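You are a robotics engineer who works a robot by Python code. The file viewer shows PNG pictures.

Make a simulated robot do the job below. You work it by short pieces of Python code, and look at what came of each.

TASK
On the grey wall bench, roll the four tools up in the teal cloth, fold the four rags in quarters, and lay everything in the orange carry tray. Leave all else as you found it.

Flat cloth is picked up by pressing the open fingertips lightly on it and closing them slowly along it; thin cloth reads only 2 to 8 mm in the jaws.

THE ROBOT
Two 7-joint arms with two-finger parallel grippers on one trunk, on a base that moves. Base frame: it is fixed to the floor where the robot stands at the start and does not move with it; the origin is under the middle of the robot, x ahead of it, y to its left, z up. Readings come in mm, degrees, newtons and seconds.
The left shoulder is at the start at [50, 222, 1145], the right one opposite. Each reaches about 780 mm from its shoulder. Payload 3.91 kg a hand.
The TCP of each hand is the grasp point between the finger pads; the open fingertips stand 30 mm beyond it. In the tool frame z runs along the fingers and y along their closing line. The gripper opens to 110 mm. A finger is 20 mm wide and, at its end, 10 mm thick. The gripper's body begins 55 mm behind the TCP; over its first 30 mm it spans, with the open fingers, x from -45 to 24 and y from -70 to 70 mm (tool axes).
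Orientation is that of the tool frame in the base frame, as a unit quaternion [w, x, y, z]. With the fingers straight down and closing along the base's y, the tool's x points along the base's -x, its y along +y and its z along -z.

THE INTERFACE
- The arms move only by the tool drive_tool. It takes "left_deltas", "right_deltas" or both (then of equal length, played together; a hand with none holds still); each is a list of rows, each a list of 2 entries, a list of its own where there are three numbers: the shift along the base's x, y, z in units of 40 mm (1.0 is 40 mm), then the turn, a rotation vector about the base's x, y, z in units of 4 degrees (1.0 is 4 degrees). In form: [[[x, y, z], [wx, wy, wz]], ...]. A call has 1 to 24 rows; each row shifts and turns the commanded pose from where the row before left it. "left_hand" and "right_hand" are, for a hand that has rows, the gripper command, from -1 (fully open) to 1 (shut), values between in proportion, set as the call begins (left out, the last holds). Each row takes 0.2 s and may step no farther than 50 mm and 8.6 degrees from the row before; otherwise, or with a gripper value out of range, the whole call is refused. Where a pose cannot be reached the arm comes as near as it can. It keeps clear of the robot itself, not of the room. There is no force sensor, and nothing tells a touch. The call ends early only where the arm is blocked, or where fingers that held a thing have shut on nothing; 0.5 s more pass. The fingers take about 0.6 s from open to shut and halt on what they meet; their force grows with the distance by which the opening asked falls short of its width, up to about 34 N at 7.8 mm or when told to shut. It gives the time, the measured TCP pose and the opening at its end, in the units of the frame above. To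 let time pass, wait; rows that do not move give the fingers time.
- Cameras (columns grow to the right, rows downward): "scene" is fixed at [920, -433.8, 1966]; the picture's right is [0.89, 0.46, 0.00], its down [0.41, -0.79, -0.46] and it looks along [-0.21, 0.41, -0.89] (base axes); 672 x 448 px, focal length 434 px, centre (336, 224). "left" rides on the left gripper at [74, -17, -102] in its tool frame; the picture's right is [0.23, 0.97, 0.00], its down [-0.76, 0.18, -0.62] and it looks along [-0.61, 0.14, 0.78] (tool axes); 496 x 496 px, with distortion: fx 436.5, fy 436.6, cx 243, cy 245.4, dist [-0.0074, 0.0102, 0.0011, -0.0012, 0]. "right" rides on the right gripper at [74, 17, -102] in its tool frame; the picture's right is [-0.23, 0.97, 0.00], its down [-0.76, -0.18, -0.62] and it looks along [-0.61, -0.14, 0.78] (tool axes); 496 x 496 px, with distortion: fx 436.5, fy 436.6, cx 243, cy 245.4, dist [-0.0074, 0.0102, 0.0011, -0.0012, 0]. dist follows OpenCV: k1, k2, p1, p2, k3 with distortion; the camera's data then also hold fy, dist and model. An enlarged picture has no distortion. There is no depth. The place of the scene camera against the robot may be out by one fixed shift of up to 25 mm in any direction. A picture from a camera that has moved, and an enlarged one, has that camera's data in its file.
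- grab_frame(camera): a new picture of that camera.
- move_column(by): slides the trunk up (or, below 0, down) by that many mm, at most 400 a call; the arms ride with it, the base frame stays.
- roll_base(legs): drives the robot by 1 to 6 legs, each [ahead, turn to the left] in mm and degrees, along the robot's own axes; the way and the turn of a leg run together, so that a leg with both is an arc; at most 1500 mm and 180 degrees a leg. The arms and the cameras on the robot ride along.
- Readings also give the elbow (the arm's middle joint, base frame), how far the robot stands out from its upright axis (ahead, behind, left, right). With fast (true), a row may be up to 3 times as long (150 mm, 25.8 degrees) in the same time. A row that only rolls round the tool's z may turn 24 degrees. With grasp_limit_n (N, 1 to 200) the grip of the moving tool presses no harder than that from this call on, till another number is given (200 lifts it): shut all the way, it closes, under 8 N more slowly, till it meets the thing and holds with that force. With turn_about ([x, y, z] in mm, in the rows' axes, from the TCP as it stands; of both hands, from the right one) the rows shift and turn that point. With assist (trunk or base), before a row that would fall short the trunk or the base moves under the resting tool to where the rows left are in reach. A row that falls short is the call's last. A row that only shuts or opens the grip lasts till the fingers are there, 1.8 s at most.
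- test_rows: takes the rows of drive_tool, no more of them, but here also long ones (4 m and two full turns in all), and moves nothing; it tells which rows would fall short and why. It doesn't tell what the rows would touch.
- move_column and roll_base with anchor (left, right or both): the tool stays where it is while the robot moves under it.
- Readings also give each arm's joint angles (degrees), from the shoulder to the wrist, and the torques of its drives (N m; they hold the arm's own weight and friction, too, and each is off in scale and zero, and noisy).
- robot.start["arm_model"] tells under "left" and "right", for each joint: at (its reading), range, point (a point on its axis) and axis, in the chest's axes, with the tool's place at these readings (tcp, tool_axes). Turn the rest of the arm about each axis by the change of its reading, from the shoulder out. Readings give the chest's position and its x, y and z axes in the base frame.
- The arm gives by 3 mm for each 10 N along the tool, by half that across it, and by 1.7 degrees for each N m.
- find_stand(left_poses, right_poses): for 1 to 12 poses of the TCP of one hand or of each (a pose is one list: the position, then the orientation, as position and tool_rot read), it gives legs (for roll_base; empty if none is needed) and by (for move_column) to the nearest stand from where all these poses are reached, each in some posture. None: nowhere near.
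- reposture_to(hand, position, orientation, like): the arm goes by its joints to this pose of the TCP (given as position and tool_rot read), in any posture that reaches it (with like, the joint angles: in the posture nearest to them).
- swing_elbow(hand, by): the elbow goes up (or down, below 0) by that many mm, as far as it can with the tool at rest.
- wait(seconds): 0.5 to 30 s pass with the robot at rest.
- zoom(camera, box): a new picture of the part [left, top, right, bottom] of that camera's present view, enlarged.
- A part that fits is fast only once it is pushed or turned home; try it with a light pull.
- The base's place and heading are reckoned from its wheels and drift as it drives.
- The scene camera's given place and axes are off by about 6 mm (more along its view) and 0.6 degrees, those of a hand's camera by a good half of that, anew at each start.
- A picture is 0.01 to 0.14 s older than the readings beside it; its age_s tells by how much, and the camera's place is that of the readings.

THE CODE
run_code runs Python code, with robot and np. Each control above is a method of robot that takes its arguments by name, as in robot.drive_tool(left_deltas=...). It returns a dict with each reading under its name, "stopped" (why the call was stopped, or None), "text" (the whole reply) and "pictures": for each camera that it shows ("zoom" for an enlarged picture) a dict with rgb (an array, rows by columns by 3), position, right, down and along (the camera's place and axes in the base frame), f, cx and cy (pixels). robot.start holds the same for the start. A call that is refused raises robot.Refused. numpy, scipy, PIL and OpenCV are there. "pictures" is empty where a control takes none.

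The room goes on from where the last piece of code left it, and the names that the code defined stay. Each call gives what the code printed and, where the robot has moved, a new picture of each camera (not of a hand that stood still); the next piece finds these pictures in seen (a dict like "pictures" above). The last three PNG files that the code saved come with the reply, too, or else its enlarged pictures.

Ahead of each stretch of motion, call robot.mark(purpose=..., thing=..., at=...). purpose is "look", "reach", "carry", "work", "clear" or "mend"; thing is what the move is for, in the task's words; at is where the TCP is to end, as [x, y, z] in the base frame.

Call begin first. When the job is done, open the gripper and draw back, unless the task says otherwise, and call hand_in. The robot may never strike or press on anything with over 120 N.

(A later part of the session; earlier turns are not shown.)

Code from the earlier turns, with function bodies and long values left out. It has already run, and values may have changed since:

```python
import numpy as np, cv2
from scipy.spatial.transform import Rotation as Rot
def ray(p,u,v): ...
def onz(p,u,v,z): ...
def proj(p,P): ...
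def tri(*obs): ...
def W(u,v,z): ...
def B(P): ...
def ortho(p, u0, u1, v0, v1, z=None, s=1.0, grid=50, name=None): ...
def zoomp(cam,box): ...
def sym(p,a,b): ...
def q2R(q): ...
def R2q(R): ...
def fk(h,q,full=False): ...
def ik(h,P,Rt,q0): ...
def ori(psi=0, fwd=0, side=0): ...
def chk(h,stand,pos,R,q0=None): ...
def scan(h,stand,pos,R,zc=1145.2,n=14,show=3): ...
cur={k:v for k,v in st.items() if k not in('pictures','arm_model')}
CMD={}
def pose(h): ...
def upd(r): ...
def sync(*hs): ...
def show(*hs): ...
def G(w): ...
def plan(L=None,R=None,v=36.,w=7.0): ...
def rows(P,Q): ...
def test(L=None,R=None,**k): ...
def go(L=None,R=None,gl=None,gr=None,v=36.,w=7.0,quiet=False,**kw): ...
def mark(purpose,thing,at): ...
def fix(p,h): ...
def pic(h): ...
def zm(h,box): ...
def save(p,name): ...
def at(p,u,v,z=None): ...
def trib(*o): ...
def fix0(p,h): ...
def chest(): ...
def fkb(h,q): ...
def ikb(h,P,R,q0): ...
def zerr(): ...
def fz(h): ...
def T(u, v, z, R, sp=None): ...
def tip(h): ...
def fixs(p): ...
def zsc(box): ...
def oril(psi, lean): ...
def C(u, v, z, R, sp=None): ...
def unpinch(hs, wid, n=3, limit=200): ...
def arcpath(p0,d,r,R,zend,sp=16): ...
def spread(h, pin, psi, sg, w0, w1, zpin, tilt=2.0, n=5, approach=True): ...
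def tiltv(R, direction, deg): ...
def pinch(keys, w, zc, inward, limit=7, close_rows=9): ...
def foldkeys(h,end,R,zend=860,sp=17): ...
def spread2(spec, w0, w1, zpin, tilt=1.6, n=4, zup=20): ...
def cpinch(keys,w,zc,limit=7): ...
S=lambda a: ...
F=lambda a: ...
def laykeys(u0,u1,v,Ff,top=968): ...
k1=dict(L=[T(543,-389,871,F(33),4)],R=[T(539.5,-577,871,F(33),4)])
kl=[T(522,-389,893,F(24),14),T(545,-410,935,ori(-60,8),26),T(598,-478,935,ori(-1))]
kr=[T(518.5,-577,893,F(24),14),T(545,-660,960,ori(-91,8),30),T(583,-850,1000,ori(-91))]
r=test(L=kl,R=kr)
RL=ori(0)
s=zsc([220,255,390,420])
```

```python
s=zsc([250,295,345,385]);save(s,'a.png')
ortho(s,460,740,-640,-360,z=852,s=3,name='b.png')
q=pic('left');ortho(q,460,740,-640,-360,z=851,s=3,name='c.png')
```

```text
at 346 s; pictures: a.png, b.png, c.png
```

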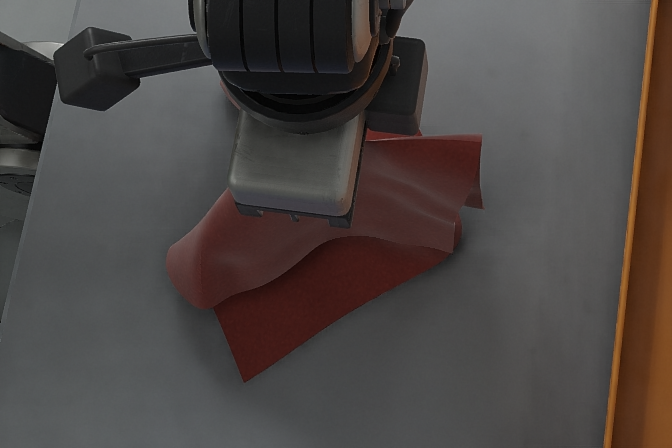

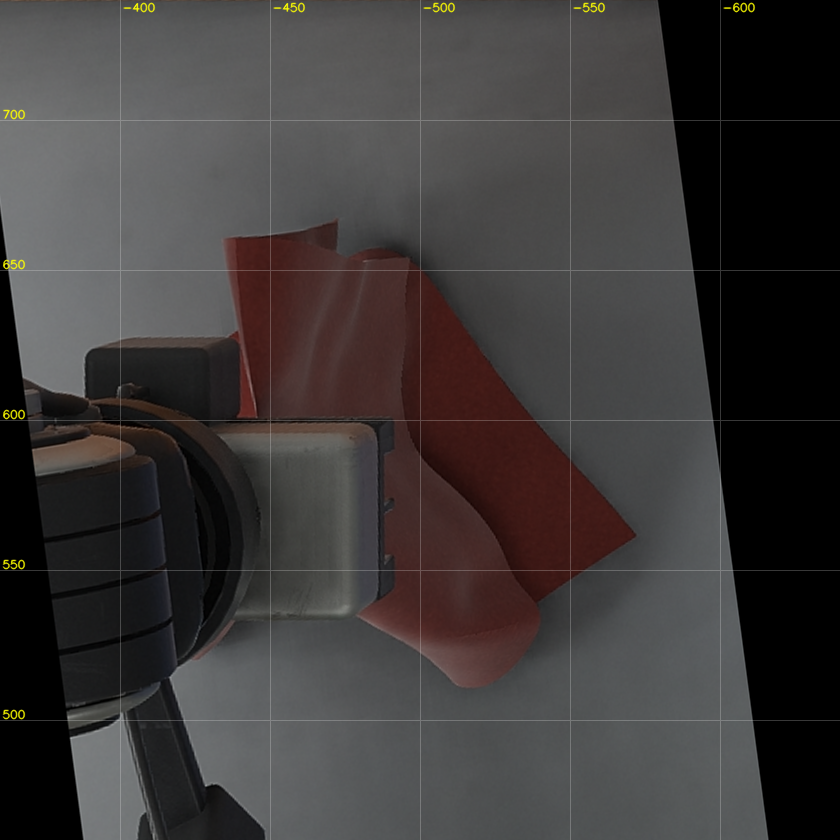

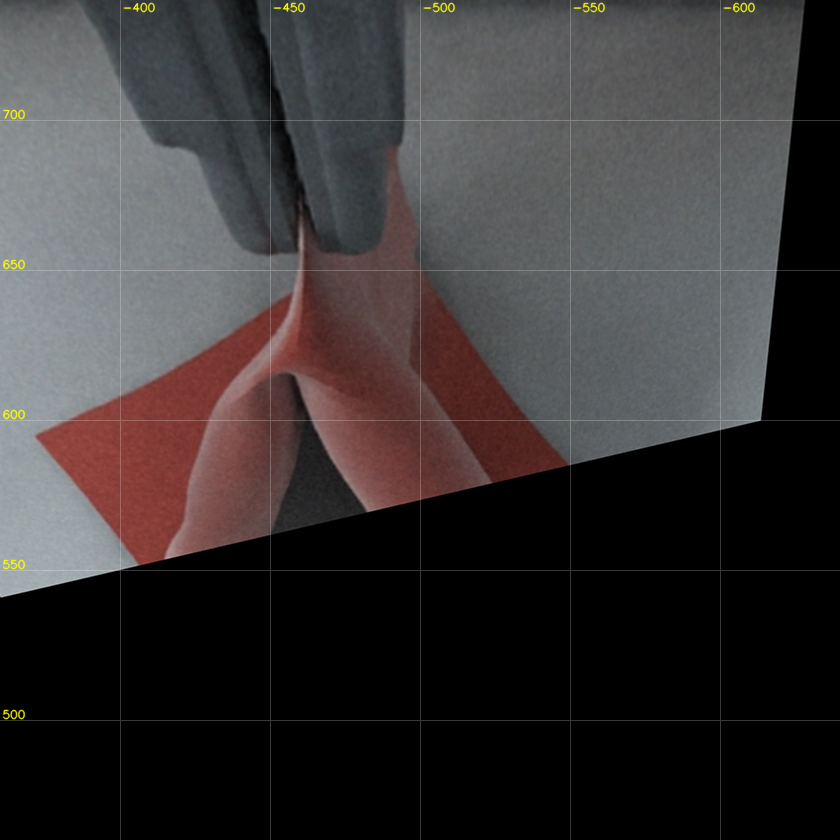

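```python
mark('mend','red rag',(602,-482,920))
go(L=[T(602,-482,888,RL,16)],gl=0,grasp_limit_n=14,quiet=True)
go(L=[T(602,-482,892,RL,2)],gl=38,grasp_limit_n=200,quiet=True)
go(L=[T(600,-476,935,RL,20),T(575,-330,965,ori(-61))],R=[T(580,-800,1000,ori(-95)),T(550,-620,975,ori(-125))],gl=38,gr=38)
s=zsc([240,275,350,395]);save(s,'a.png')
ortho(s,460,740,-640,-330,z=852,s=3,name='b.png')
```

```text
left uvz [ 574.9 -330.3  994.2] cmd-err [-0.1 -0.3 -0.8] ang 0.3 grip 38.4 q [90, 46, -81, 120, 94, -97, 15] el [ 485.  -58. 1145.]
right uvz [ 549.7 -619.9 1004.9] cmd-err [-0.3  0.1 -0.1] ang 0.4 grip 38.2 q [110, 43, -101, 123, -77, 85, 22] el [ 463. -893. 1218.]
t 351.9 robot [ 203.4 -478.9] -1.4 chest z 1143.2 stopped None
at 352 s; pictures: scene, right, left, a.png, b.png
```

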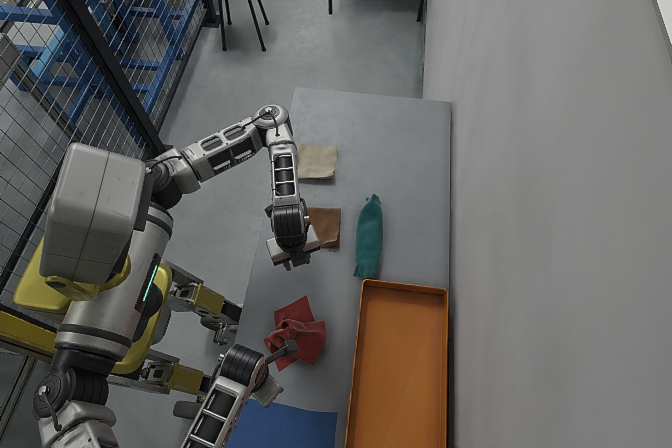

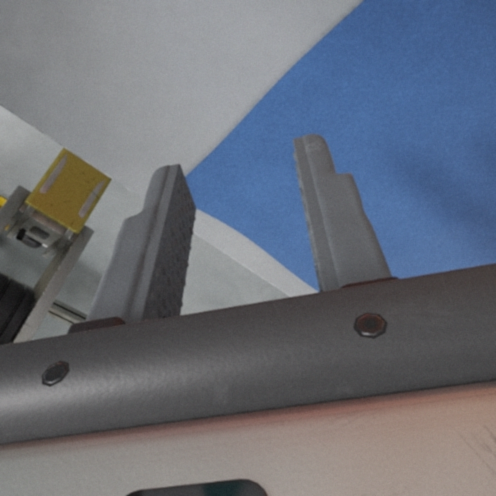

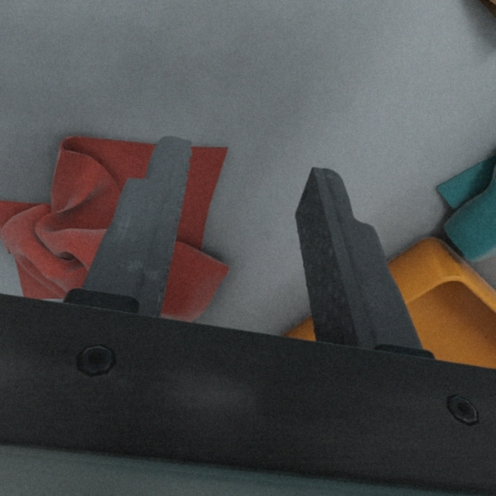

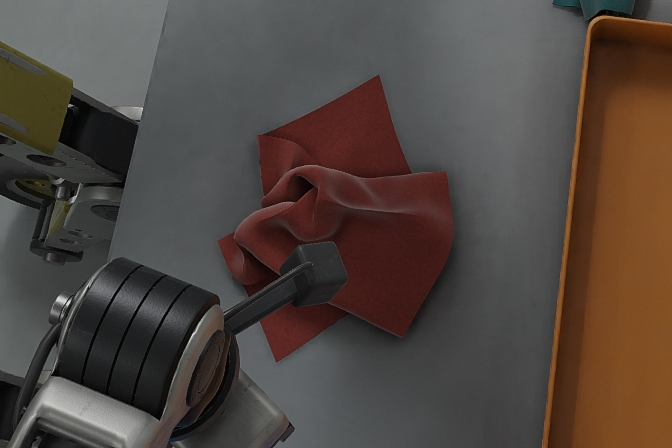

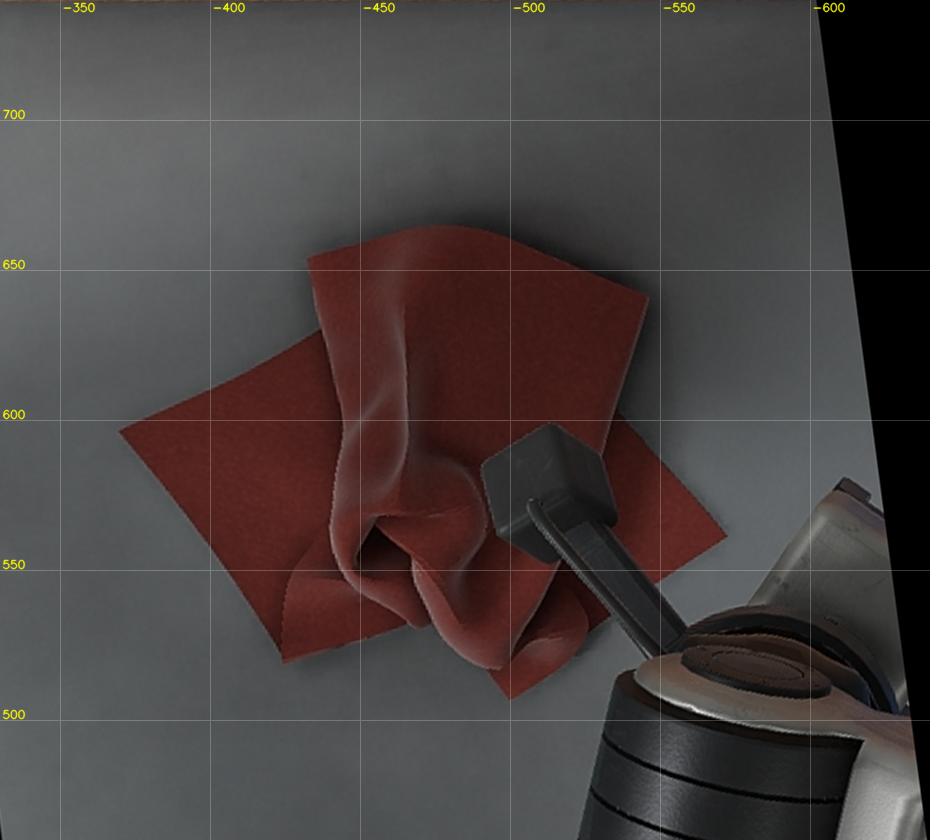

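```python
Ra=ori(-62)
mark('mend','red rag',(581,-399,881))
go(L=[T(580,-392,900,Ra,26),T(580.6,-399,872,Ra,16)],gl=38,quiet=True)
pinch({'left':(580.6,-399,Ra)},38,{'left':850.2},{'left':(-0.883,-0.469,0)})
go(L=[T(570,-398,866,ori(-66),10),T(585,-350,872,ori(-85),14)],gl=0,grasp_limit_n=14)
s=zsc([240,275,350,395]);save(s,'a.png')
ortho(s,460,740,-640,-300,z=852,s=3,name='b.png')
```

```text
press {'left': np.float64(1.7), 'right': np.float64(0.1)} {'left': array([ 581. , -398.8,  851.9])}
grip {'left': 2.6} {'left': array([ 566.2, -407.2,  851.9])}
left uvz [ 585.2 -349.4  901.5] cmd-err [ 0.2  0.6 -0.5] ang 0.2 grip 2.6 q [81, 42, -90, 116, 82, -87, -9] el [ 496.  -75. 1108.]
t 358.4 robot [ 203.3 -479. ] -1.4 chest z 1142.6 stopped None
at 358 s; pictures: scene, left, a.png, b.png
```

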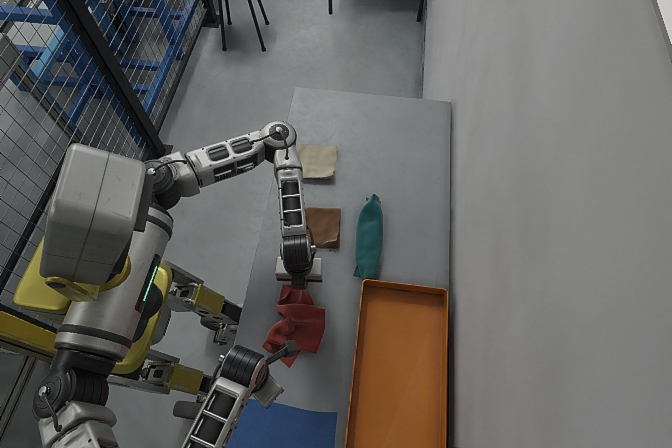

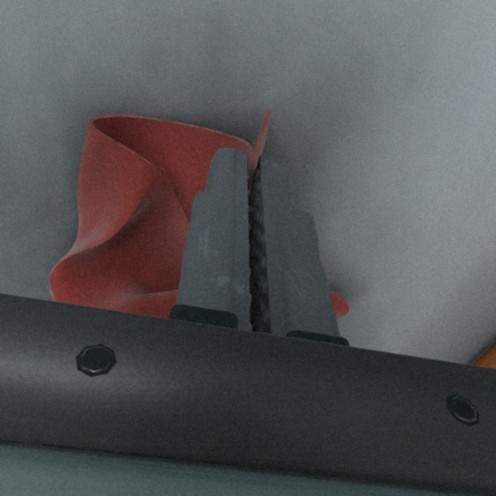

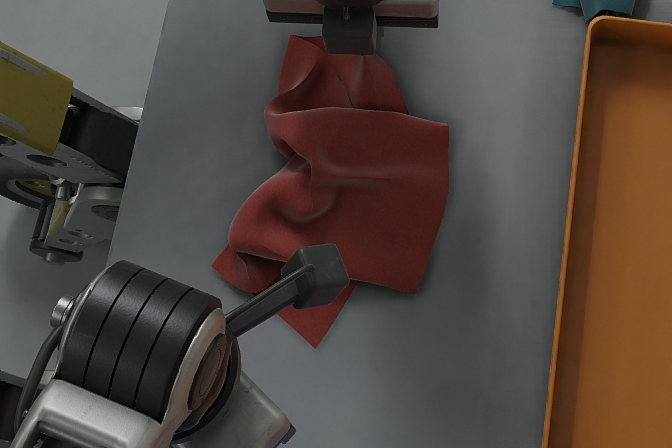

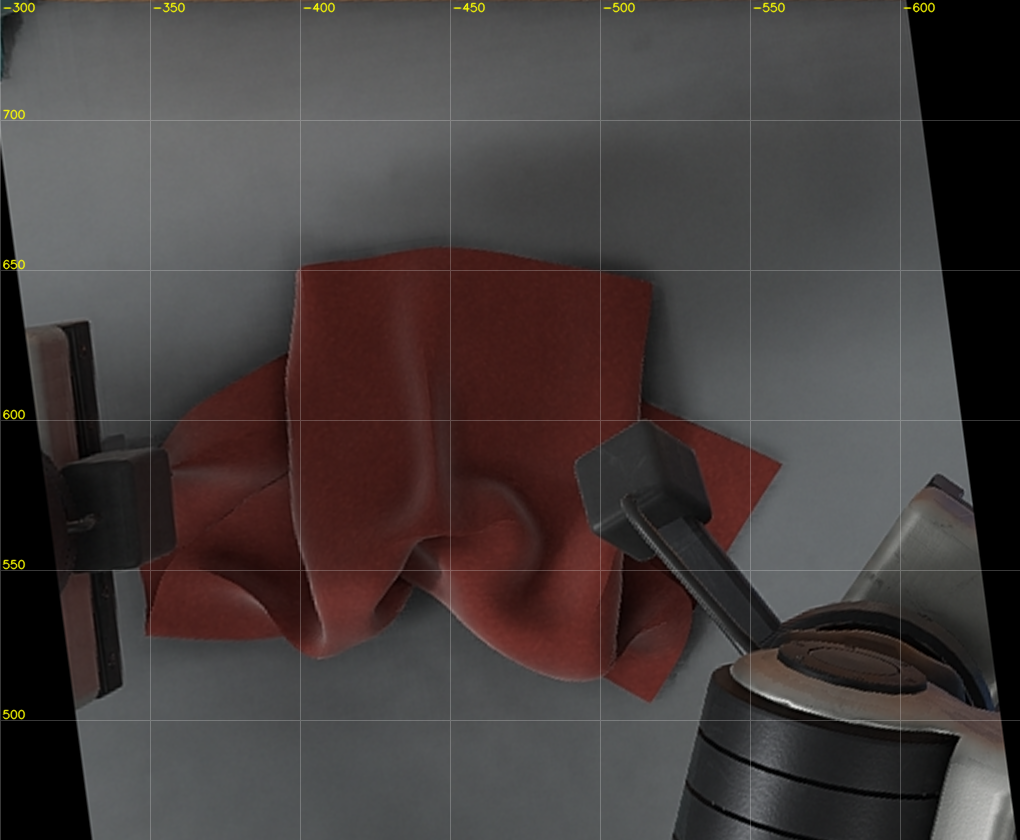

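```python
Rb=ori(-114)
mark('mend','red rag',(568,-535,881))
go(R=[T(562,-555,930,Rb,30),T(568,-535,900,Rb,18)],gr=37)
p=pic('right');ortho(p,480,660,-610,-440,z=851,s=4,name='b.png')
```

```text
right uvz [ 567.7 -534.8  929.9] cmd-err [-0.3  0.2 -0.1] ang 0.3 grip 38.2 q [100, 25, -105, 112, -86, 76, 19] el [ 523. -813. 1186.]
t 359.8 robot [ 203.3 -479. ] -1.4 chest z 1144.0 stopped None
at 360 s; pictures: scene, right, b.png
```

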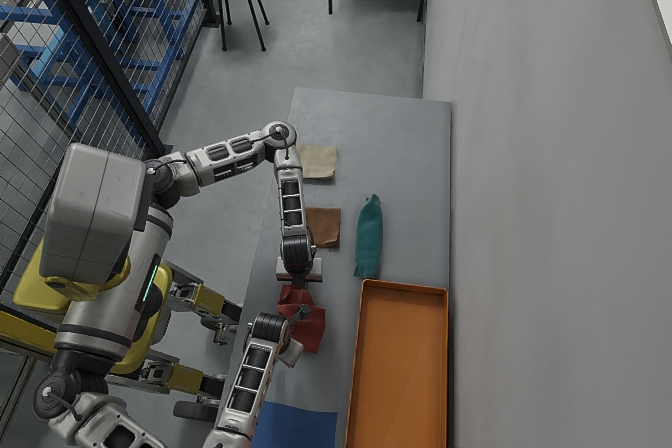

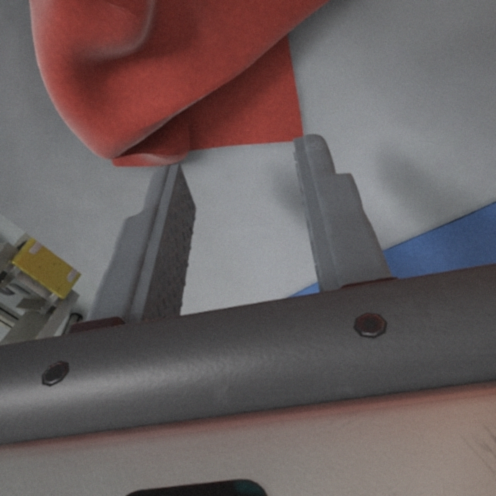

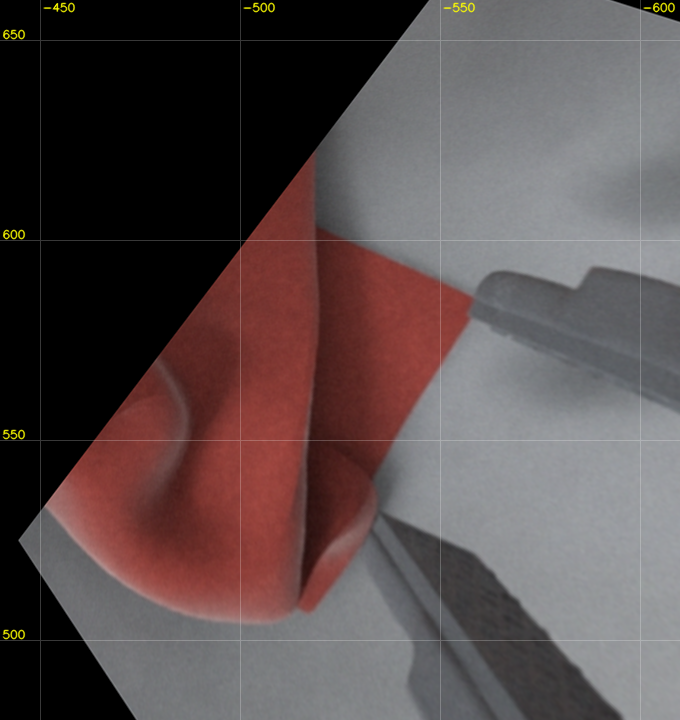

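```python
go(R=[T(569.8,-536.7,870,Rb,16)],gr=35,quiet=True)
pinch({'right':(569.8,-536.7,Rb)},35,{'right':849.6},{'right':(-0.914,0.407,0)})
go(R=[T(556,-531,866,Rb,8)],gr=0,grasp_limit_n=14)
s=zsc([240,275,350,395]);save(s,'a.png')
```

```text
press {'left': np.float64(-0.6), 'right': np.float64(2.1)} {'right': array([ 569. , -536.6,  851.7])}
grip {'right': 0.0} {'right': array([ 555.1, -530.4,  851.8])}
right uvz [ 555.2 -531.4  895.6] cmd-err [-0.8 -0.4 -0.4] ang 0.3 grip 0.0 q [96, 24, -108, 114, -92, 74, 22] el [ 526. -808. 1166.]
t 365.0 robot [ 203.3 -479. ] -1.4 chest z 1144.0 stopped None
at 365 s; pictures: scene, right, a.png
```

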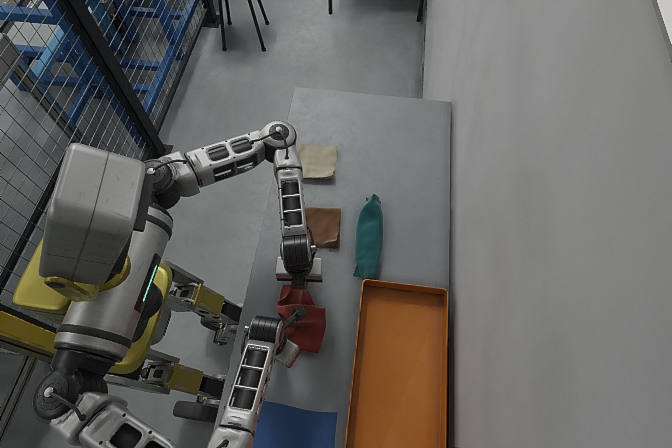

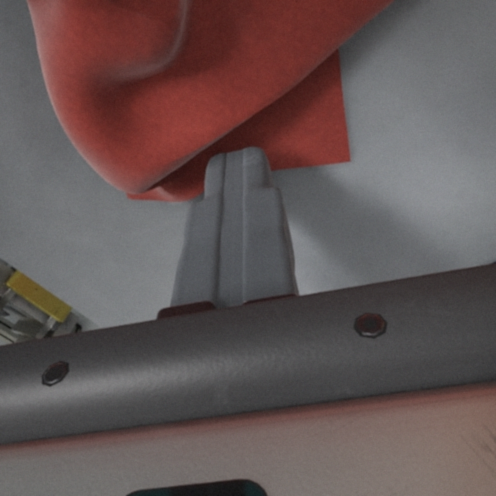

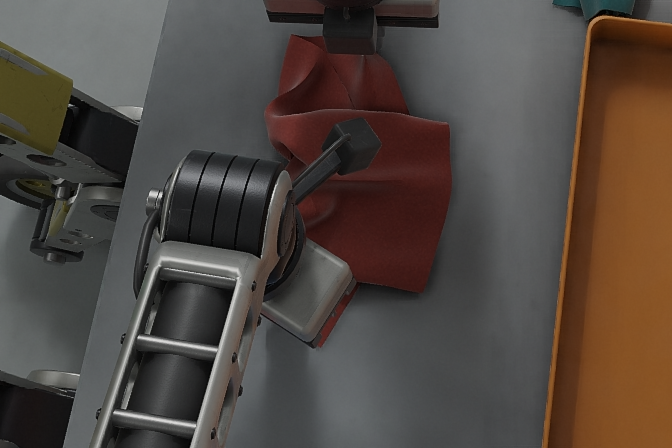

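```python
Rb=ori(-96)
go(R=[T(572,-533,884,Rb,12)],gr=35,grasp_limit_n=200)
p=pic('right');save(p,'a.png');ortho(p,500,640,-590,-470,z=851,s=6,grid=10,name='b.png')
```

```text
right uvz [ 571.2 -533.4  914.1] cmd-err [-0.8 -0.4  0.1] ang 0.2 grip 35.0 q [97, 24, -106, 111, -88, 76, 1] el [ 525. -810. 1173.]
t 366.0 robot [ 203.3 -479. ] -1.4 chest z 1144.0 stopped None
at 366 s; pictures: scene, right, a.png, b.png
```

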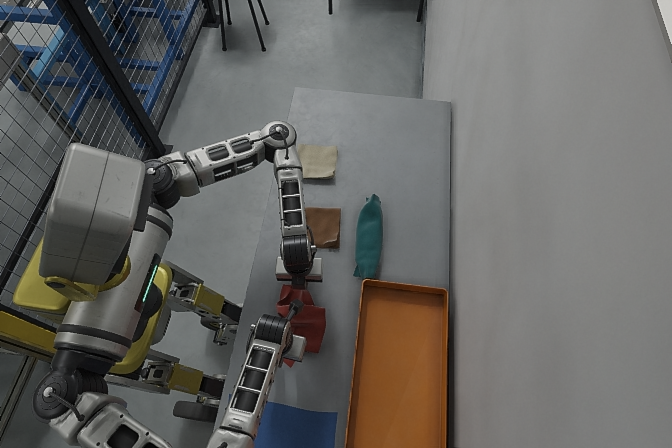

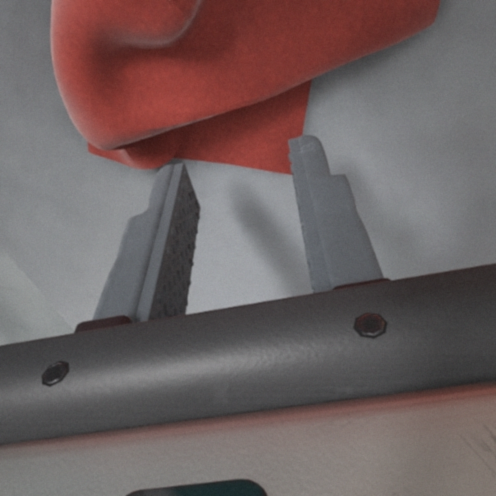

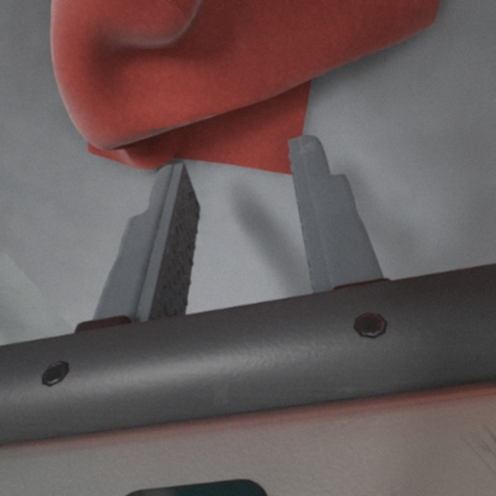

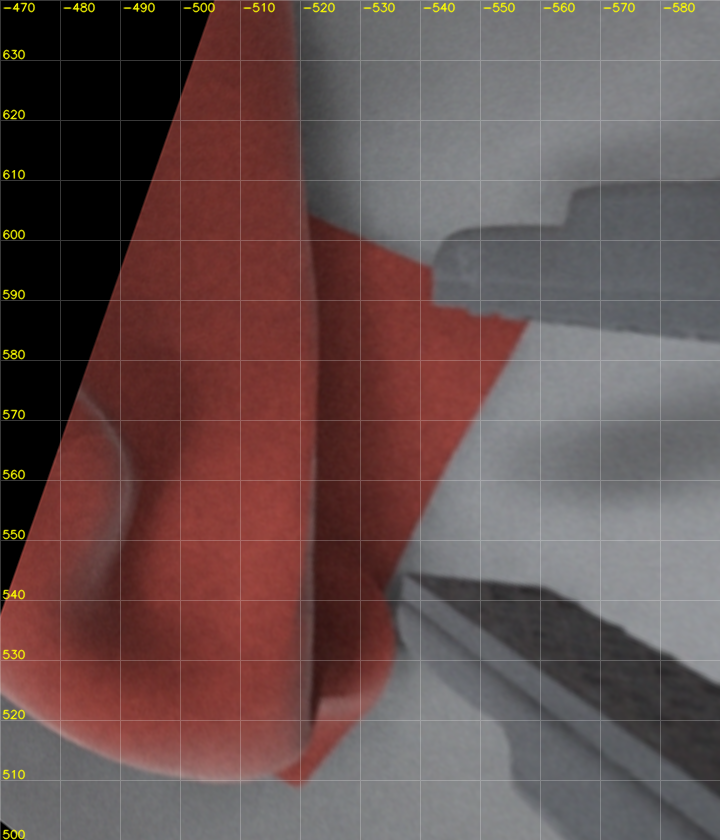

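```python
Rb=ori(-100)
go(R=[T(573.5,-537.5,858,Rb,9),T(573.5,-537.5,849.6,Rb,4)],gr=35,grasp_limit_n=200,quiet=True)
print(tip('right'),zerr())
def shut(keys,w,inward,limit=7,close_rows=9):
    kk=lambda f:{('L' if h=='left' else 'R'):f(h) for h in keys}
    gg=lambda x:{('gl' if h=='left' else 'gr'):x for h in keys}
    s=(w-3)/2
    go(**kk(lambda h:[(CMD[h][0]+s*np.array(inward[h]),CMD[h][1],s/close_rows+1e-3)]),**gg(0),grasp_limit_n=limit,quiet=True)
    if any(cur[h+'_grip_width']>9 for h in keys): go(**kk(lambda h:[(None,None)]),**gg(0),quiet=True)
    print('grip',{h:cur[h+'_grip_width'] for h in keys},{h:tip(h) for h in keys})
if tip('right')[2]<851.35: shut(['right'],35,{'right':(-0.985,0.174,0)})
```

```text
[ 572.8 -537.7  851.7] {'left': np.float64(-0.5), 'right': np.float64(2.1)}
at 367 s; pictures: scene, right
```

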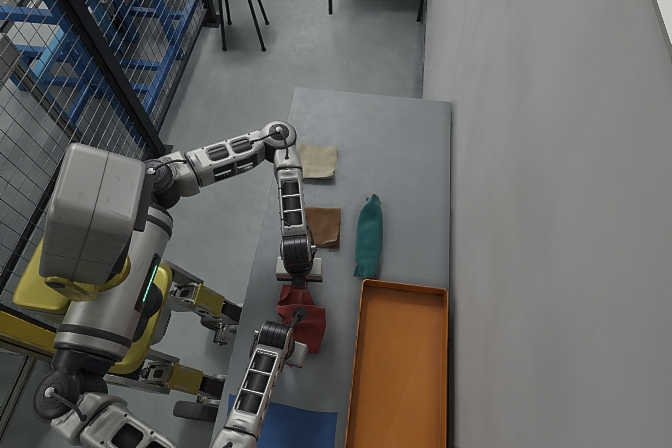

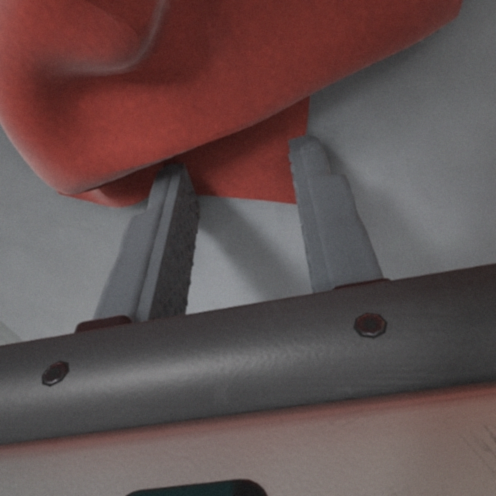

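```python
z=zm('right',[110,100,350,260]);save(z,'a.png')
P,R=pose('right');print(R.round(4), 'tilt of y (deg)',np.degrees(np.arcsin(R[2,1])),'x',np.degrees(np.arcsin(R[2,0])))
print(CMD['right'][1].round(4))
```

```text
[[ 0.174   0.9847 -0.001 ]
 [ 0.9847 -0.174   0.0017]
 [ 0.0015 -0.0013 -1.    ]] tilt of y (deg) -0.07366721730797751 x 0.08775909016320287
[[ 0.1736  0.9848  0.    ]
 [ 0.9848 -0.1736  0.    ]
 [ 0.      0.     -1.    ]]
at 367 s; pictures: a.png
```

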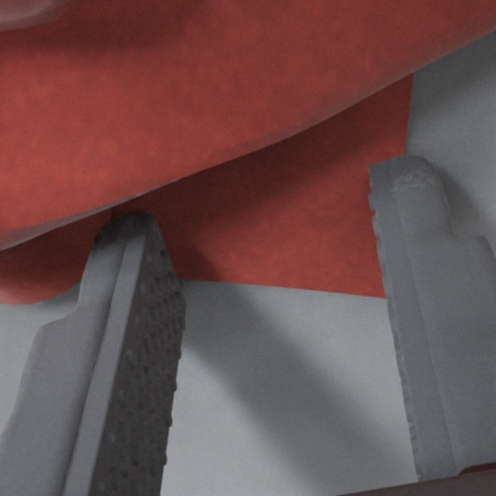

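```python
def dip(R,sg,deg):
    # lower the finger on the sg side of tool y
    ax=np.cross(sg*R[:,1],[0,0,-1.]);return Rot.from_rotvec(np.radians(deg)*ax/np.linalg.norm(ax)).as_matrix()@R
R1=dip(Rb,1,1.7);R2=dip(Rb,1,3.5)
go(R=[T(573.5,-537.5,849.7,R1,4)],gr=35,grasp_limit_n=200,quiet=True);print(tip('right'))
go(R=[T(573.5-16*0.985,-537.5+16*0.174,849.6,R2,1.8)],gr=0,grasp_limit_n=7,quiet=True)
if cur['right_grip_width']>9: go(R=[(None,None)],gr=0,quiet=True)
print(cur['right_grip_width'],tip('right'))
z=zm('right',[110,100,350,260]);save(z,'a.png')
```

```text
[ 573.  -537.5  851.6]
2.4 [ 558.3 -534.7  851.5]
at 370 s; pictures: scene, right, a.png
```

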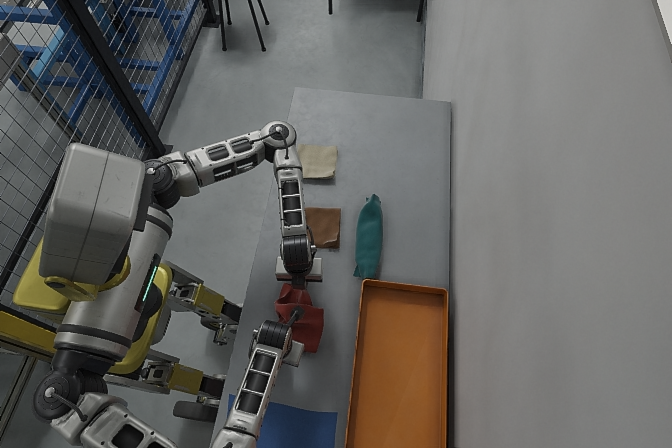

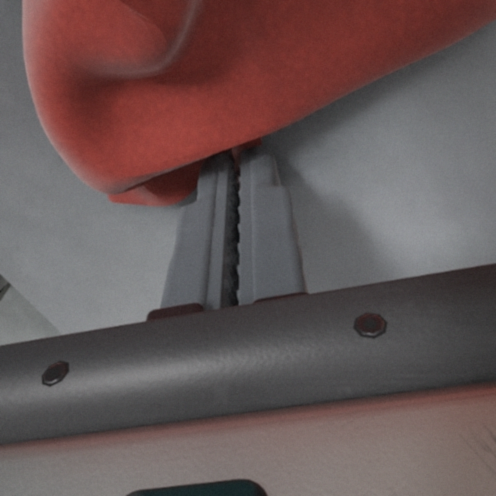

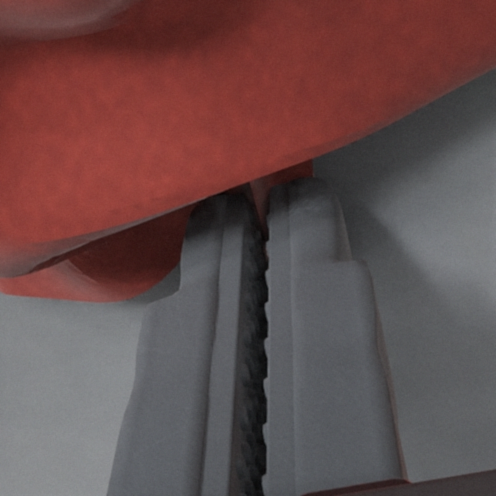

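```python
R9=ori(-90)
kl=[T(595,-352,880,R9,10),T(640,-352,915,R9,16),T(640,-356,990,R9,20),T(560,-358,1070,R9,24),T(470,-358,1095,R9,24)]
kr=[T(575,-545,872,ori(-96),10),T(640,-566,915,R9,16),T(640,-574,990,R9,20),T(560,-578,1070,R9,24),T(470,-578,1095,R9,24)]
r=test(L=kl,R=kr)
if 'every row' in r['text']:
    mark('mend','red rag',(470,-358,1125))
    go(L=kl,R=kr,gl=0,gr=0,grasp_limit_n=16)
    s=zsc([170,250,340,430]);save(s,'a.png')
```

```text
21 rows: every row is in reach
left uvz [ 470.4 -358.2 1124.1] cmd-err [ 0.4 -0.2 -0.9] ang 0.2 grip 2.6 q [114, 41, -74, 128, 125, -102, 5] el [ 479.  -79. 1243.]
right uvz [ 469.3 -578.9 1125.2] cmd-err [-0.7 -0.9  0.2] ang 0.3 grip 2.4 q [125, 36, -86, 125, -53, 93, 0] el [ 451. -864. 1288.]
t 374.8 robot [ 203.3 -479. ] -1.4 chest z 1142.7 stopped None
at 375 s; pictures: scene, right, left, a.png
```

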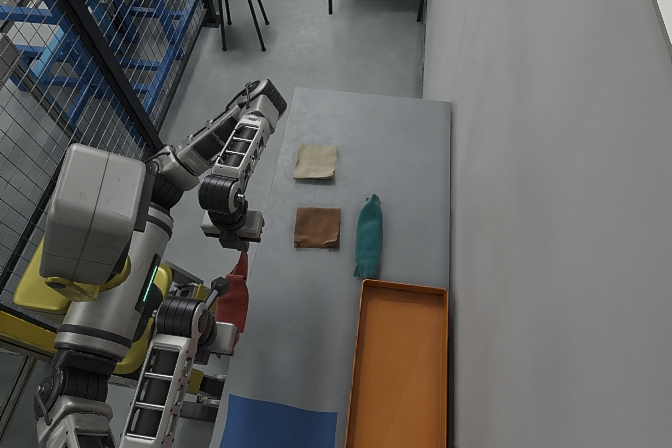

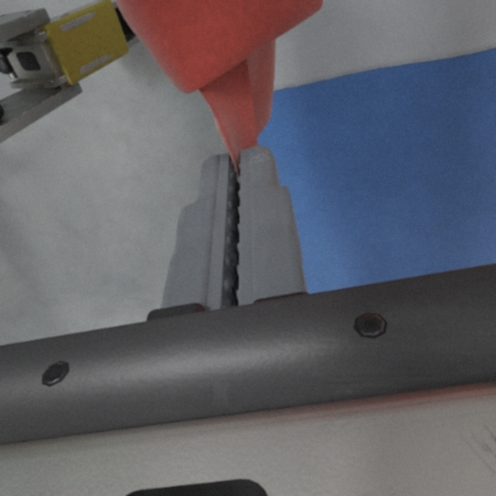

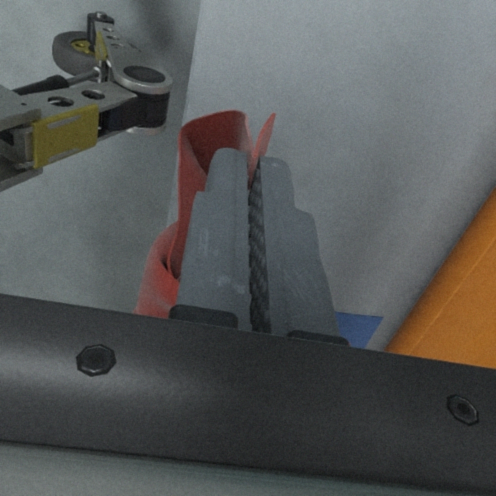

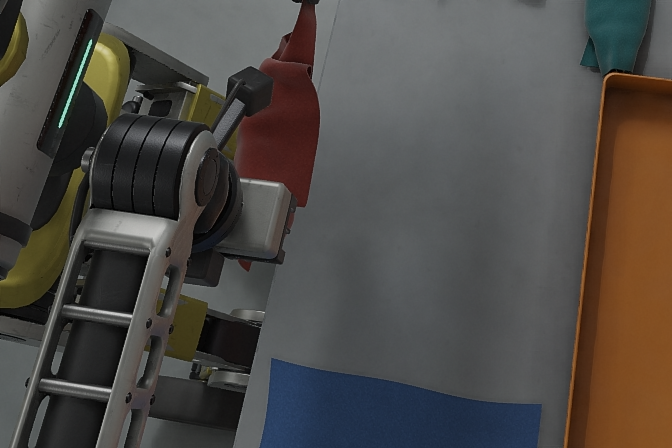

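```python
s=zsc([195,240,285,350]);save(s,'a.png')
z=zm('right',[90,0,350,200]);save(z,'b.png')
z=zm('left',[100,80,340,330]);save(z,'c.png')
```

```text
at 376 s; pictures: a.png, b.png, c.png
```

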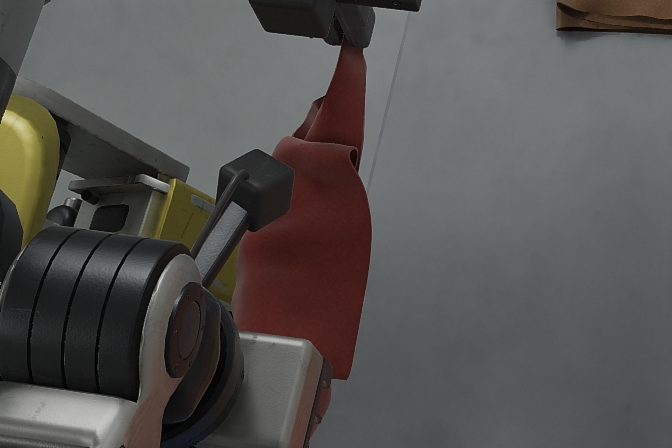

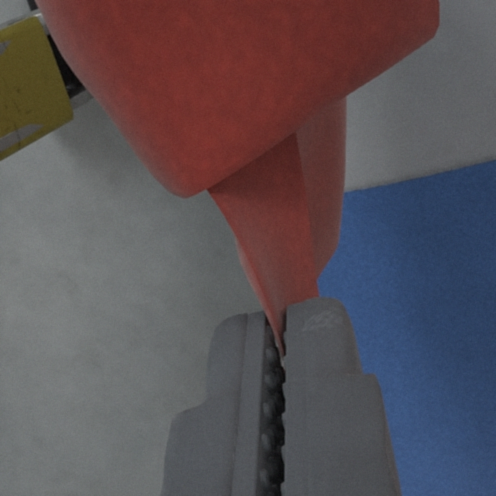

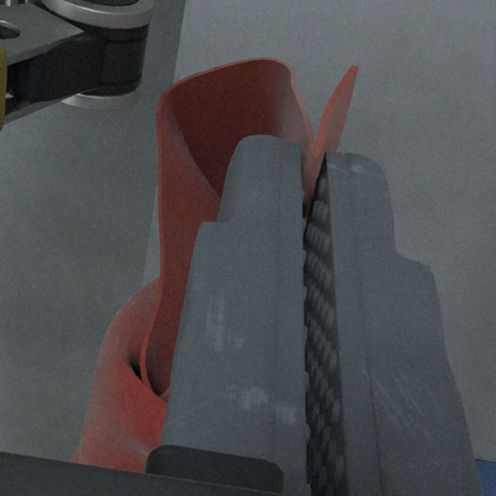

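```python
F0=lambda a:ori(-90,a)
path=[(600,1040,0,30),(690,965,5,24),(680,940,12,12),(640,928,22,14),(590,912,32,16),(560,903,35,14)]
kl=[T(u,-358,z,F0(a),s) for u,z,a,s in path];kr=[T(u,-579,z,F0(a),s) for u,z,a,s in path]
r=test(L=kl,R=kr)
if 'every row' in r['text']:
    mark('mend','red rag',(543,-358,928))
    go(L=kl,R=kr,gl=0,gr=0,grasp_limit_n=16)
    s=zsc([230,260,380,410]);save(s,'a.png')
```

```text
22 rows: left hand would fall short: row 22 (row 22: joint 4 at its end (1 is at the shoulder); short by 9.0 mm and 1.0 degrees; the last pose is in reach with the trunk moved by 50.0 mm; with assist the robot looks for a place from which the rows are in reach)
at 376 s; pictures: scene
```

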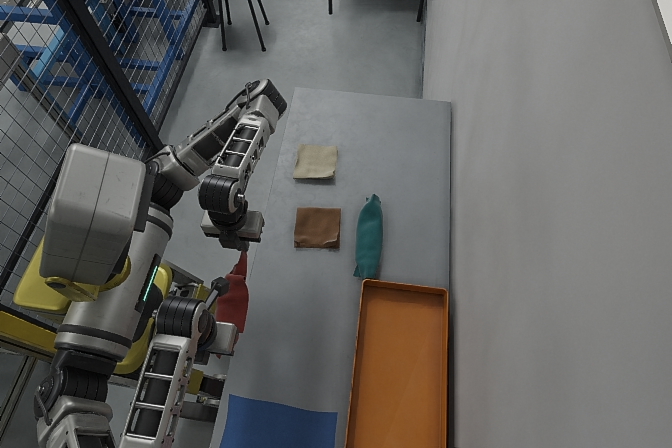

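```python
path=[(600,1040,0,30),(700,965,5,24),(690,940,12,12),(655,928,20,14),(610,912,28,16),(580,903,30,14)]
kl=[T(u,-358,z,F0(a),s) for u,z,a,s in path];kr=[T(u,-579,z,F0(a),s) for u,z,a,s in path]
r=test(L=kl,R=kr)
if 'every row' in r['text']:
    mark('mend','red rag',(565,-358,929))
    go(L=kl,R=kr,gl=0,gr=0,grasp_limit_n=16)
    s=zsc([230,260,380,410]);save(s,'a.png')
```

```text
21 rows: every row is in reach
left uvz [ 565.5 -358.2  928.4] cmd-err [ 0.5 -0.2 -0.6] ang 0.2 grip 2.6 q [86, 43, -100, 140, 50, -89, 11] el [ 496.  -72. 1126.]
right uvz [ 564.3 -580.2  929.2] cmd-err [-0.7 -1.2  0.2] ang 0.2 grip 2.4 q [101, 33, -113, 136, -126, 79, 19] el [ 502. -852. 1187.]
t 380.9 robot [ 203.3 -479. ] -1.4 chest z 1143.8 stopped None
at 381 s; pictures: scene, right, left, a.png
```

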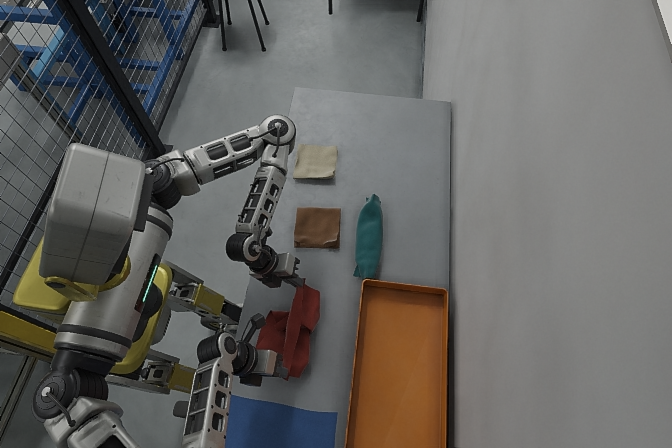

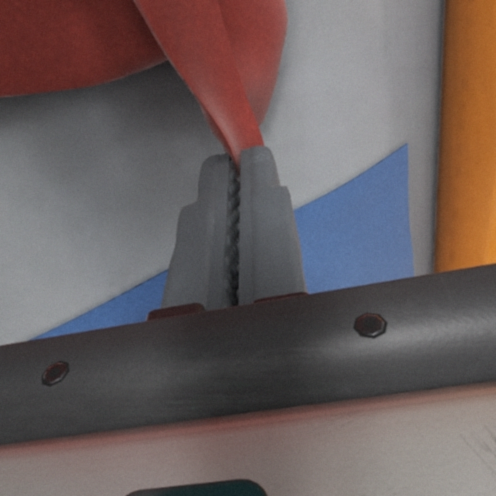

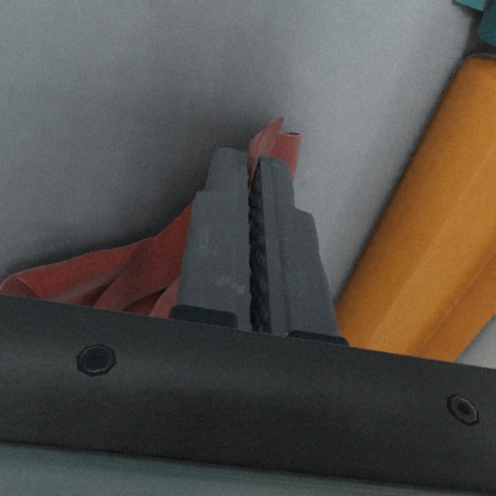

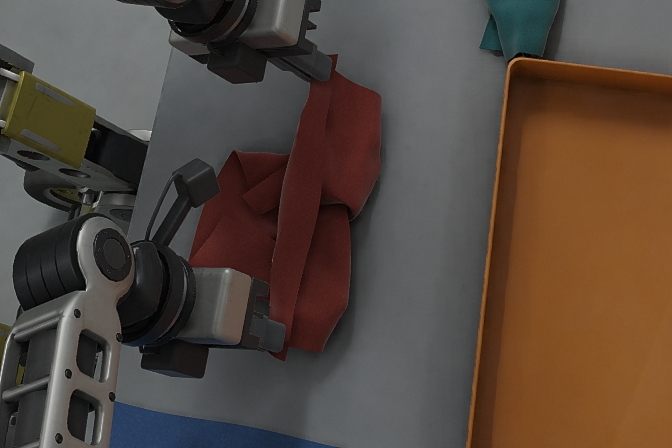

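```python
path=[(605,960,15,16),(590,1050,5,24),(520,1105,0,24),(460,1105,0,20)]
kl=[T(u,-358,z,F0(a),s) for u,z,a,s in path];kr=[T(u,-580,z,F0(a),s) for u,z,a,s in path]
r=test(L=kl,R=kr)
if 'every row' in r['text']:
    mark('mend','red rag',(460,-358,1135))
    go(L=kl,R=kr,gl=0,gr=0,grasp_limit_n=16)
    s=zsc([180,235,310,400]);save(s,'a.png')
```

```text
15 rows: every row is in reach
left uvz [ 460.7 -358.5 1134.3] cmd-err [ 0.7 -0.5 -0.7] ang 0.1 grip 2.6 q [118, 41, -76, 129, 128, -101, 5] el [ 471.  -78. 1259.]
right uvz [ 459.3 -581.1 1135.4] cmd-err [-0.7 -1.1  0.4] ang 0.2 grip 2.4 q [126, 37, -84, 126, -50, 94, 0] el [ 446. -867. 1292.]
t 384.9 robot [ 203.3 -479. ] -1.4 chest z 1142.6 stopped None
at 385 s; pictures: scene, right, left, a.png
```

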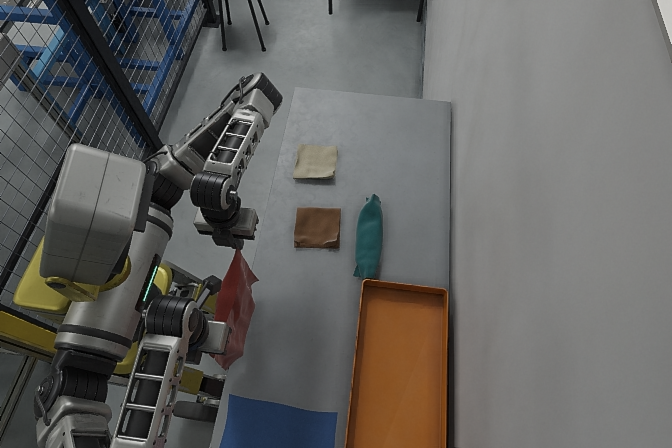

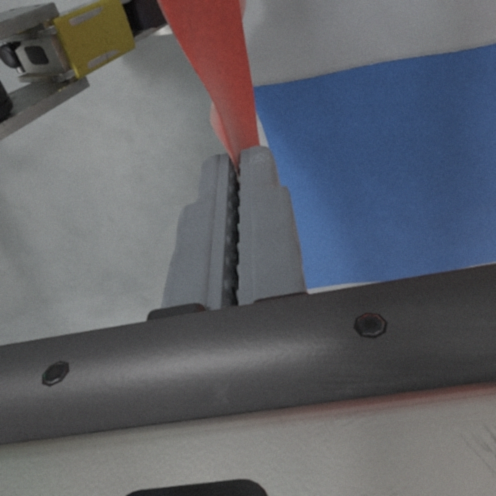

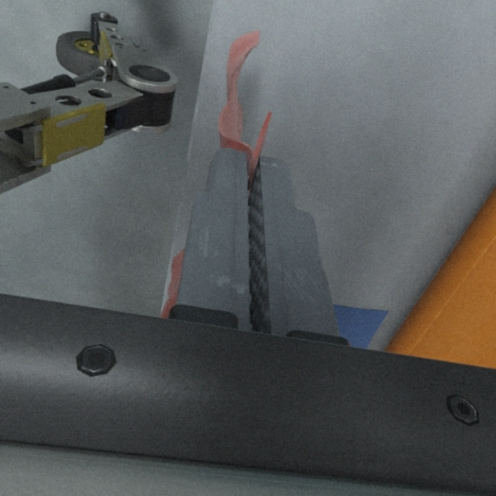

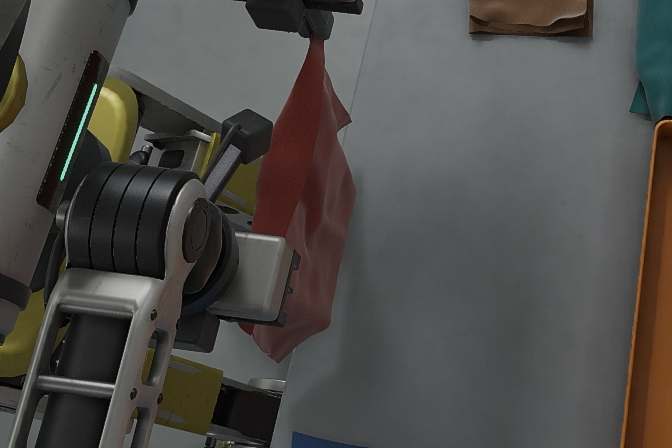

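```python
s=zsc([200,245,280,380]);save(s,'a.png')
z=zm('left',[150,0,330,200]);save(z,'b.png')
path=[(405,1095,0,20),(405,1020,-8,16),(440,985,-8,16),(500,945,-5,18),(570,905,0,18),(630,875,0,18),(668,862,0,12)]
kl=[T(u,-358,z,F0(a),s) for u,z,a,s in path];kr=[T(u,-580,z,F0(a),s) for u,z,a,s in path]
r=test(L=kl,R=kr)
print(robot.start['arm_model']['left'].keys() if isinstance(robot.start['arm_model']['left'],dict) else robot.start['arm_model']['left'])
print(robot.start['arm_model']['left'])
```

```text
26 rows: every row is in reach
dict_keys(['at', 'range', 'point', 'axis', 'slides', 'tcp', 'tool_axes'])
{'at': [31.97, 113.57, -21.96, 127.59, 113.05, -87.27, 26.18], 'range': [[-66.0, 170.0], [-23.0, 147.0], [-147.0, 147.0], [2.0, 144.0], [-164.0, 164.0], [-115.0, 115.0], [-172.0, 172.0]], 'point': [[50.0, 157.8, 0.0], [50.0, 222.2, 0.0], [31.1, 304.1, 30.3], [6.4, 498.0, 104.9], [97.4, 473.7, 108.3], [273.0, 387.4, 98.9], [272.9, 387.5, 43.9]], 'axis': [[0.0, -1.0, 0.0], [0.8483, 0.0, 0.5295], [0.2117, -0.9166, -0.3392], [0.1329, 0.3708, -0.9191], [-0.8964, 0.4407, 0.0482], [-0.4412, -0.8974, 0.0001], [0.0006, -0.0002, 1.0]], 'slides': [False, False, False, False, False, False, False], 'tcp': [272.9, 387.5, -91.1], 'tool_axes': [[-1.0, 0.0, 0.0006], [0.0, 1.0, 0.0002], [-0.0006, 0.0002, -1.0]]}
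at 389 s; pictures: scene, a.png, b.png
```

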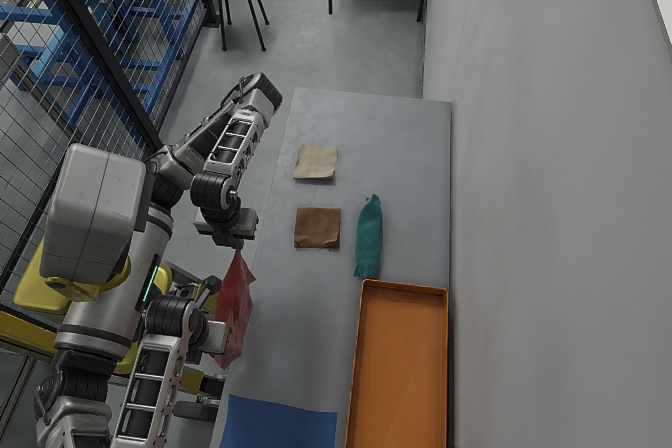

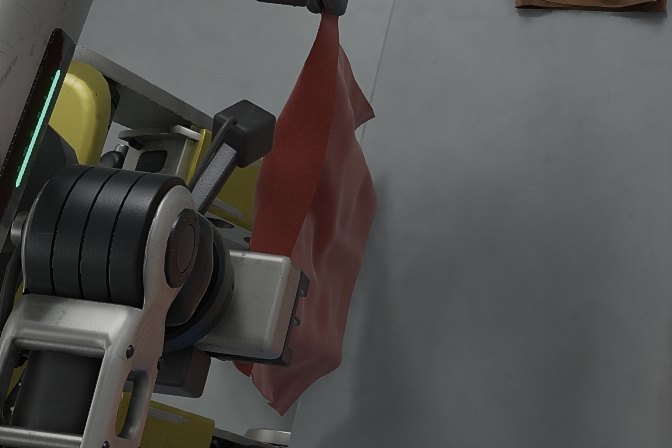

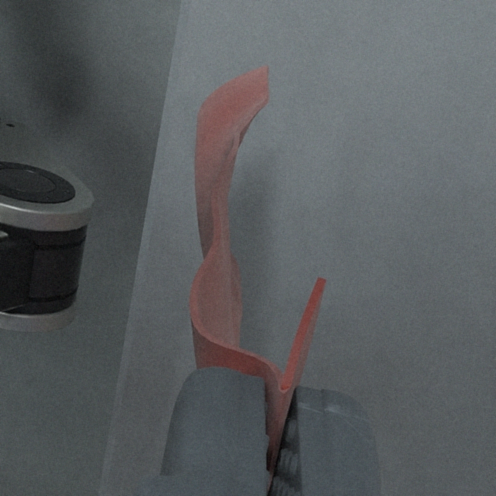

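```python
mark('mend','red rag',(668,-358,881))
go(L=kl,R=kr,gl=0,gr=0,grasp_limit_n=16)
s=zsc([220,255,390,420]);save(s,'a.png');ortho(s,400,760,-660,-300,z=852,s=2.2,name='b.png')
```

```text
left uvz [ 669.  -358.1  891.8] cmd-err [ 1.  -0.1 -0.2] ang 0.2 grip 2.6 q [89, 33, -100, 95, 88, -79, -27] el [ 524. -114. 1136.]
right uvz [ 667.6 -581.   892.4] cmd-err [-0.4 -1.   0.4] ang 0.2 grip 2.4 q [96, 26, -109, 91, -85, 73, -28] el [ 523. -817. 1165.]
t 395.1 robot [ 203.4 -478.9] -1.4 chest z 1144.2 stopped None
at 395 s; pictures: scene, right, left, a.png, b.png
```

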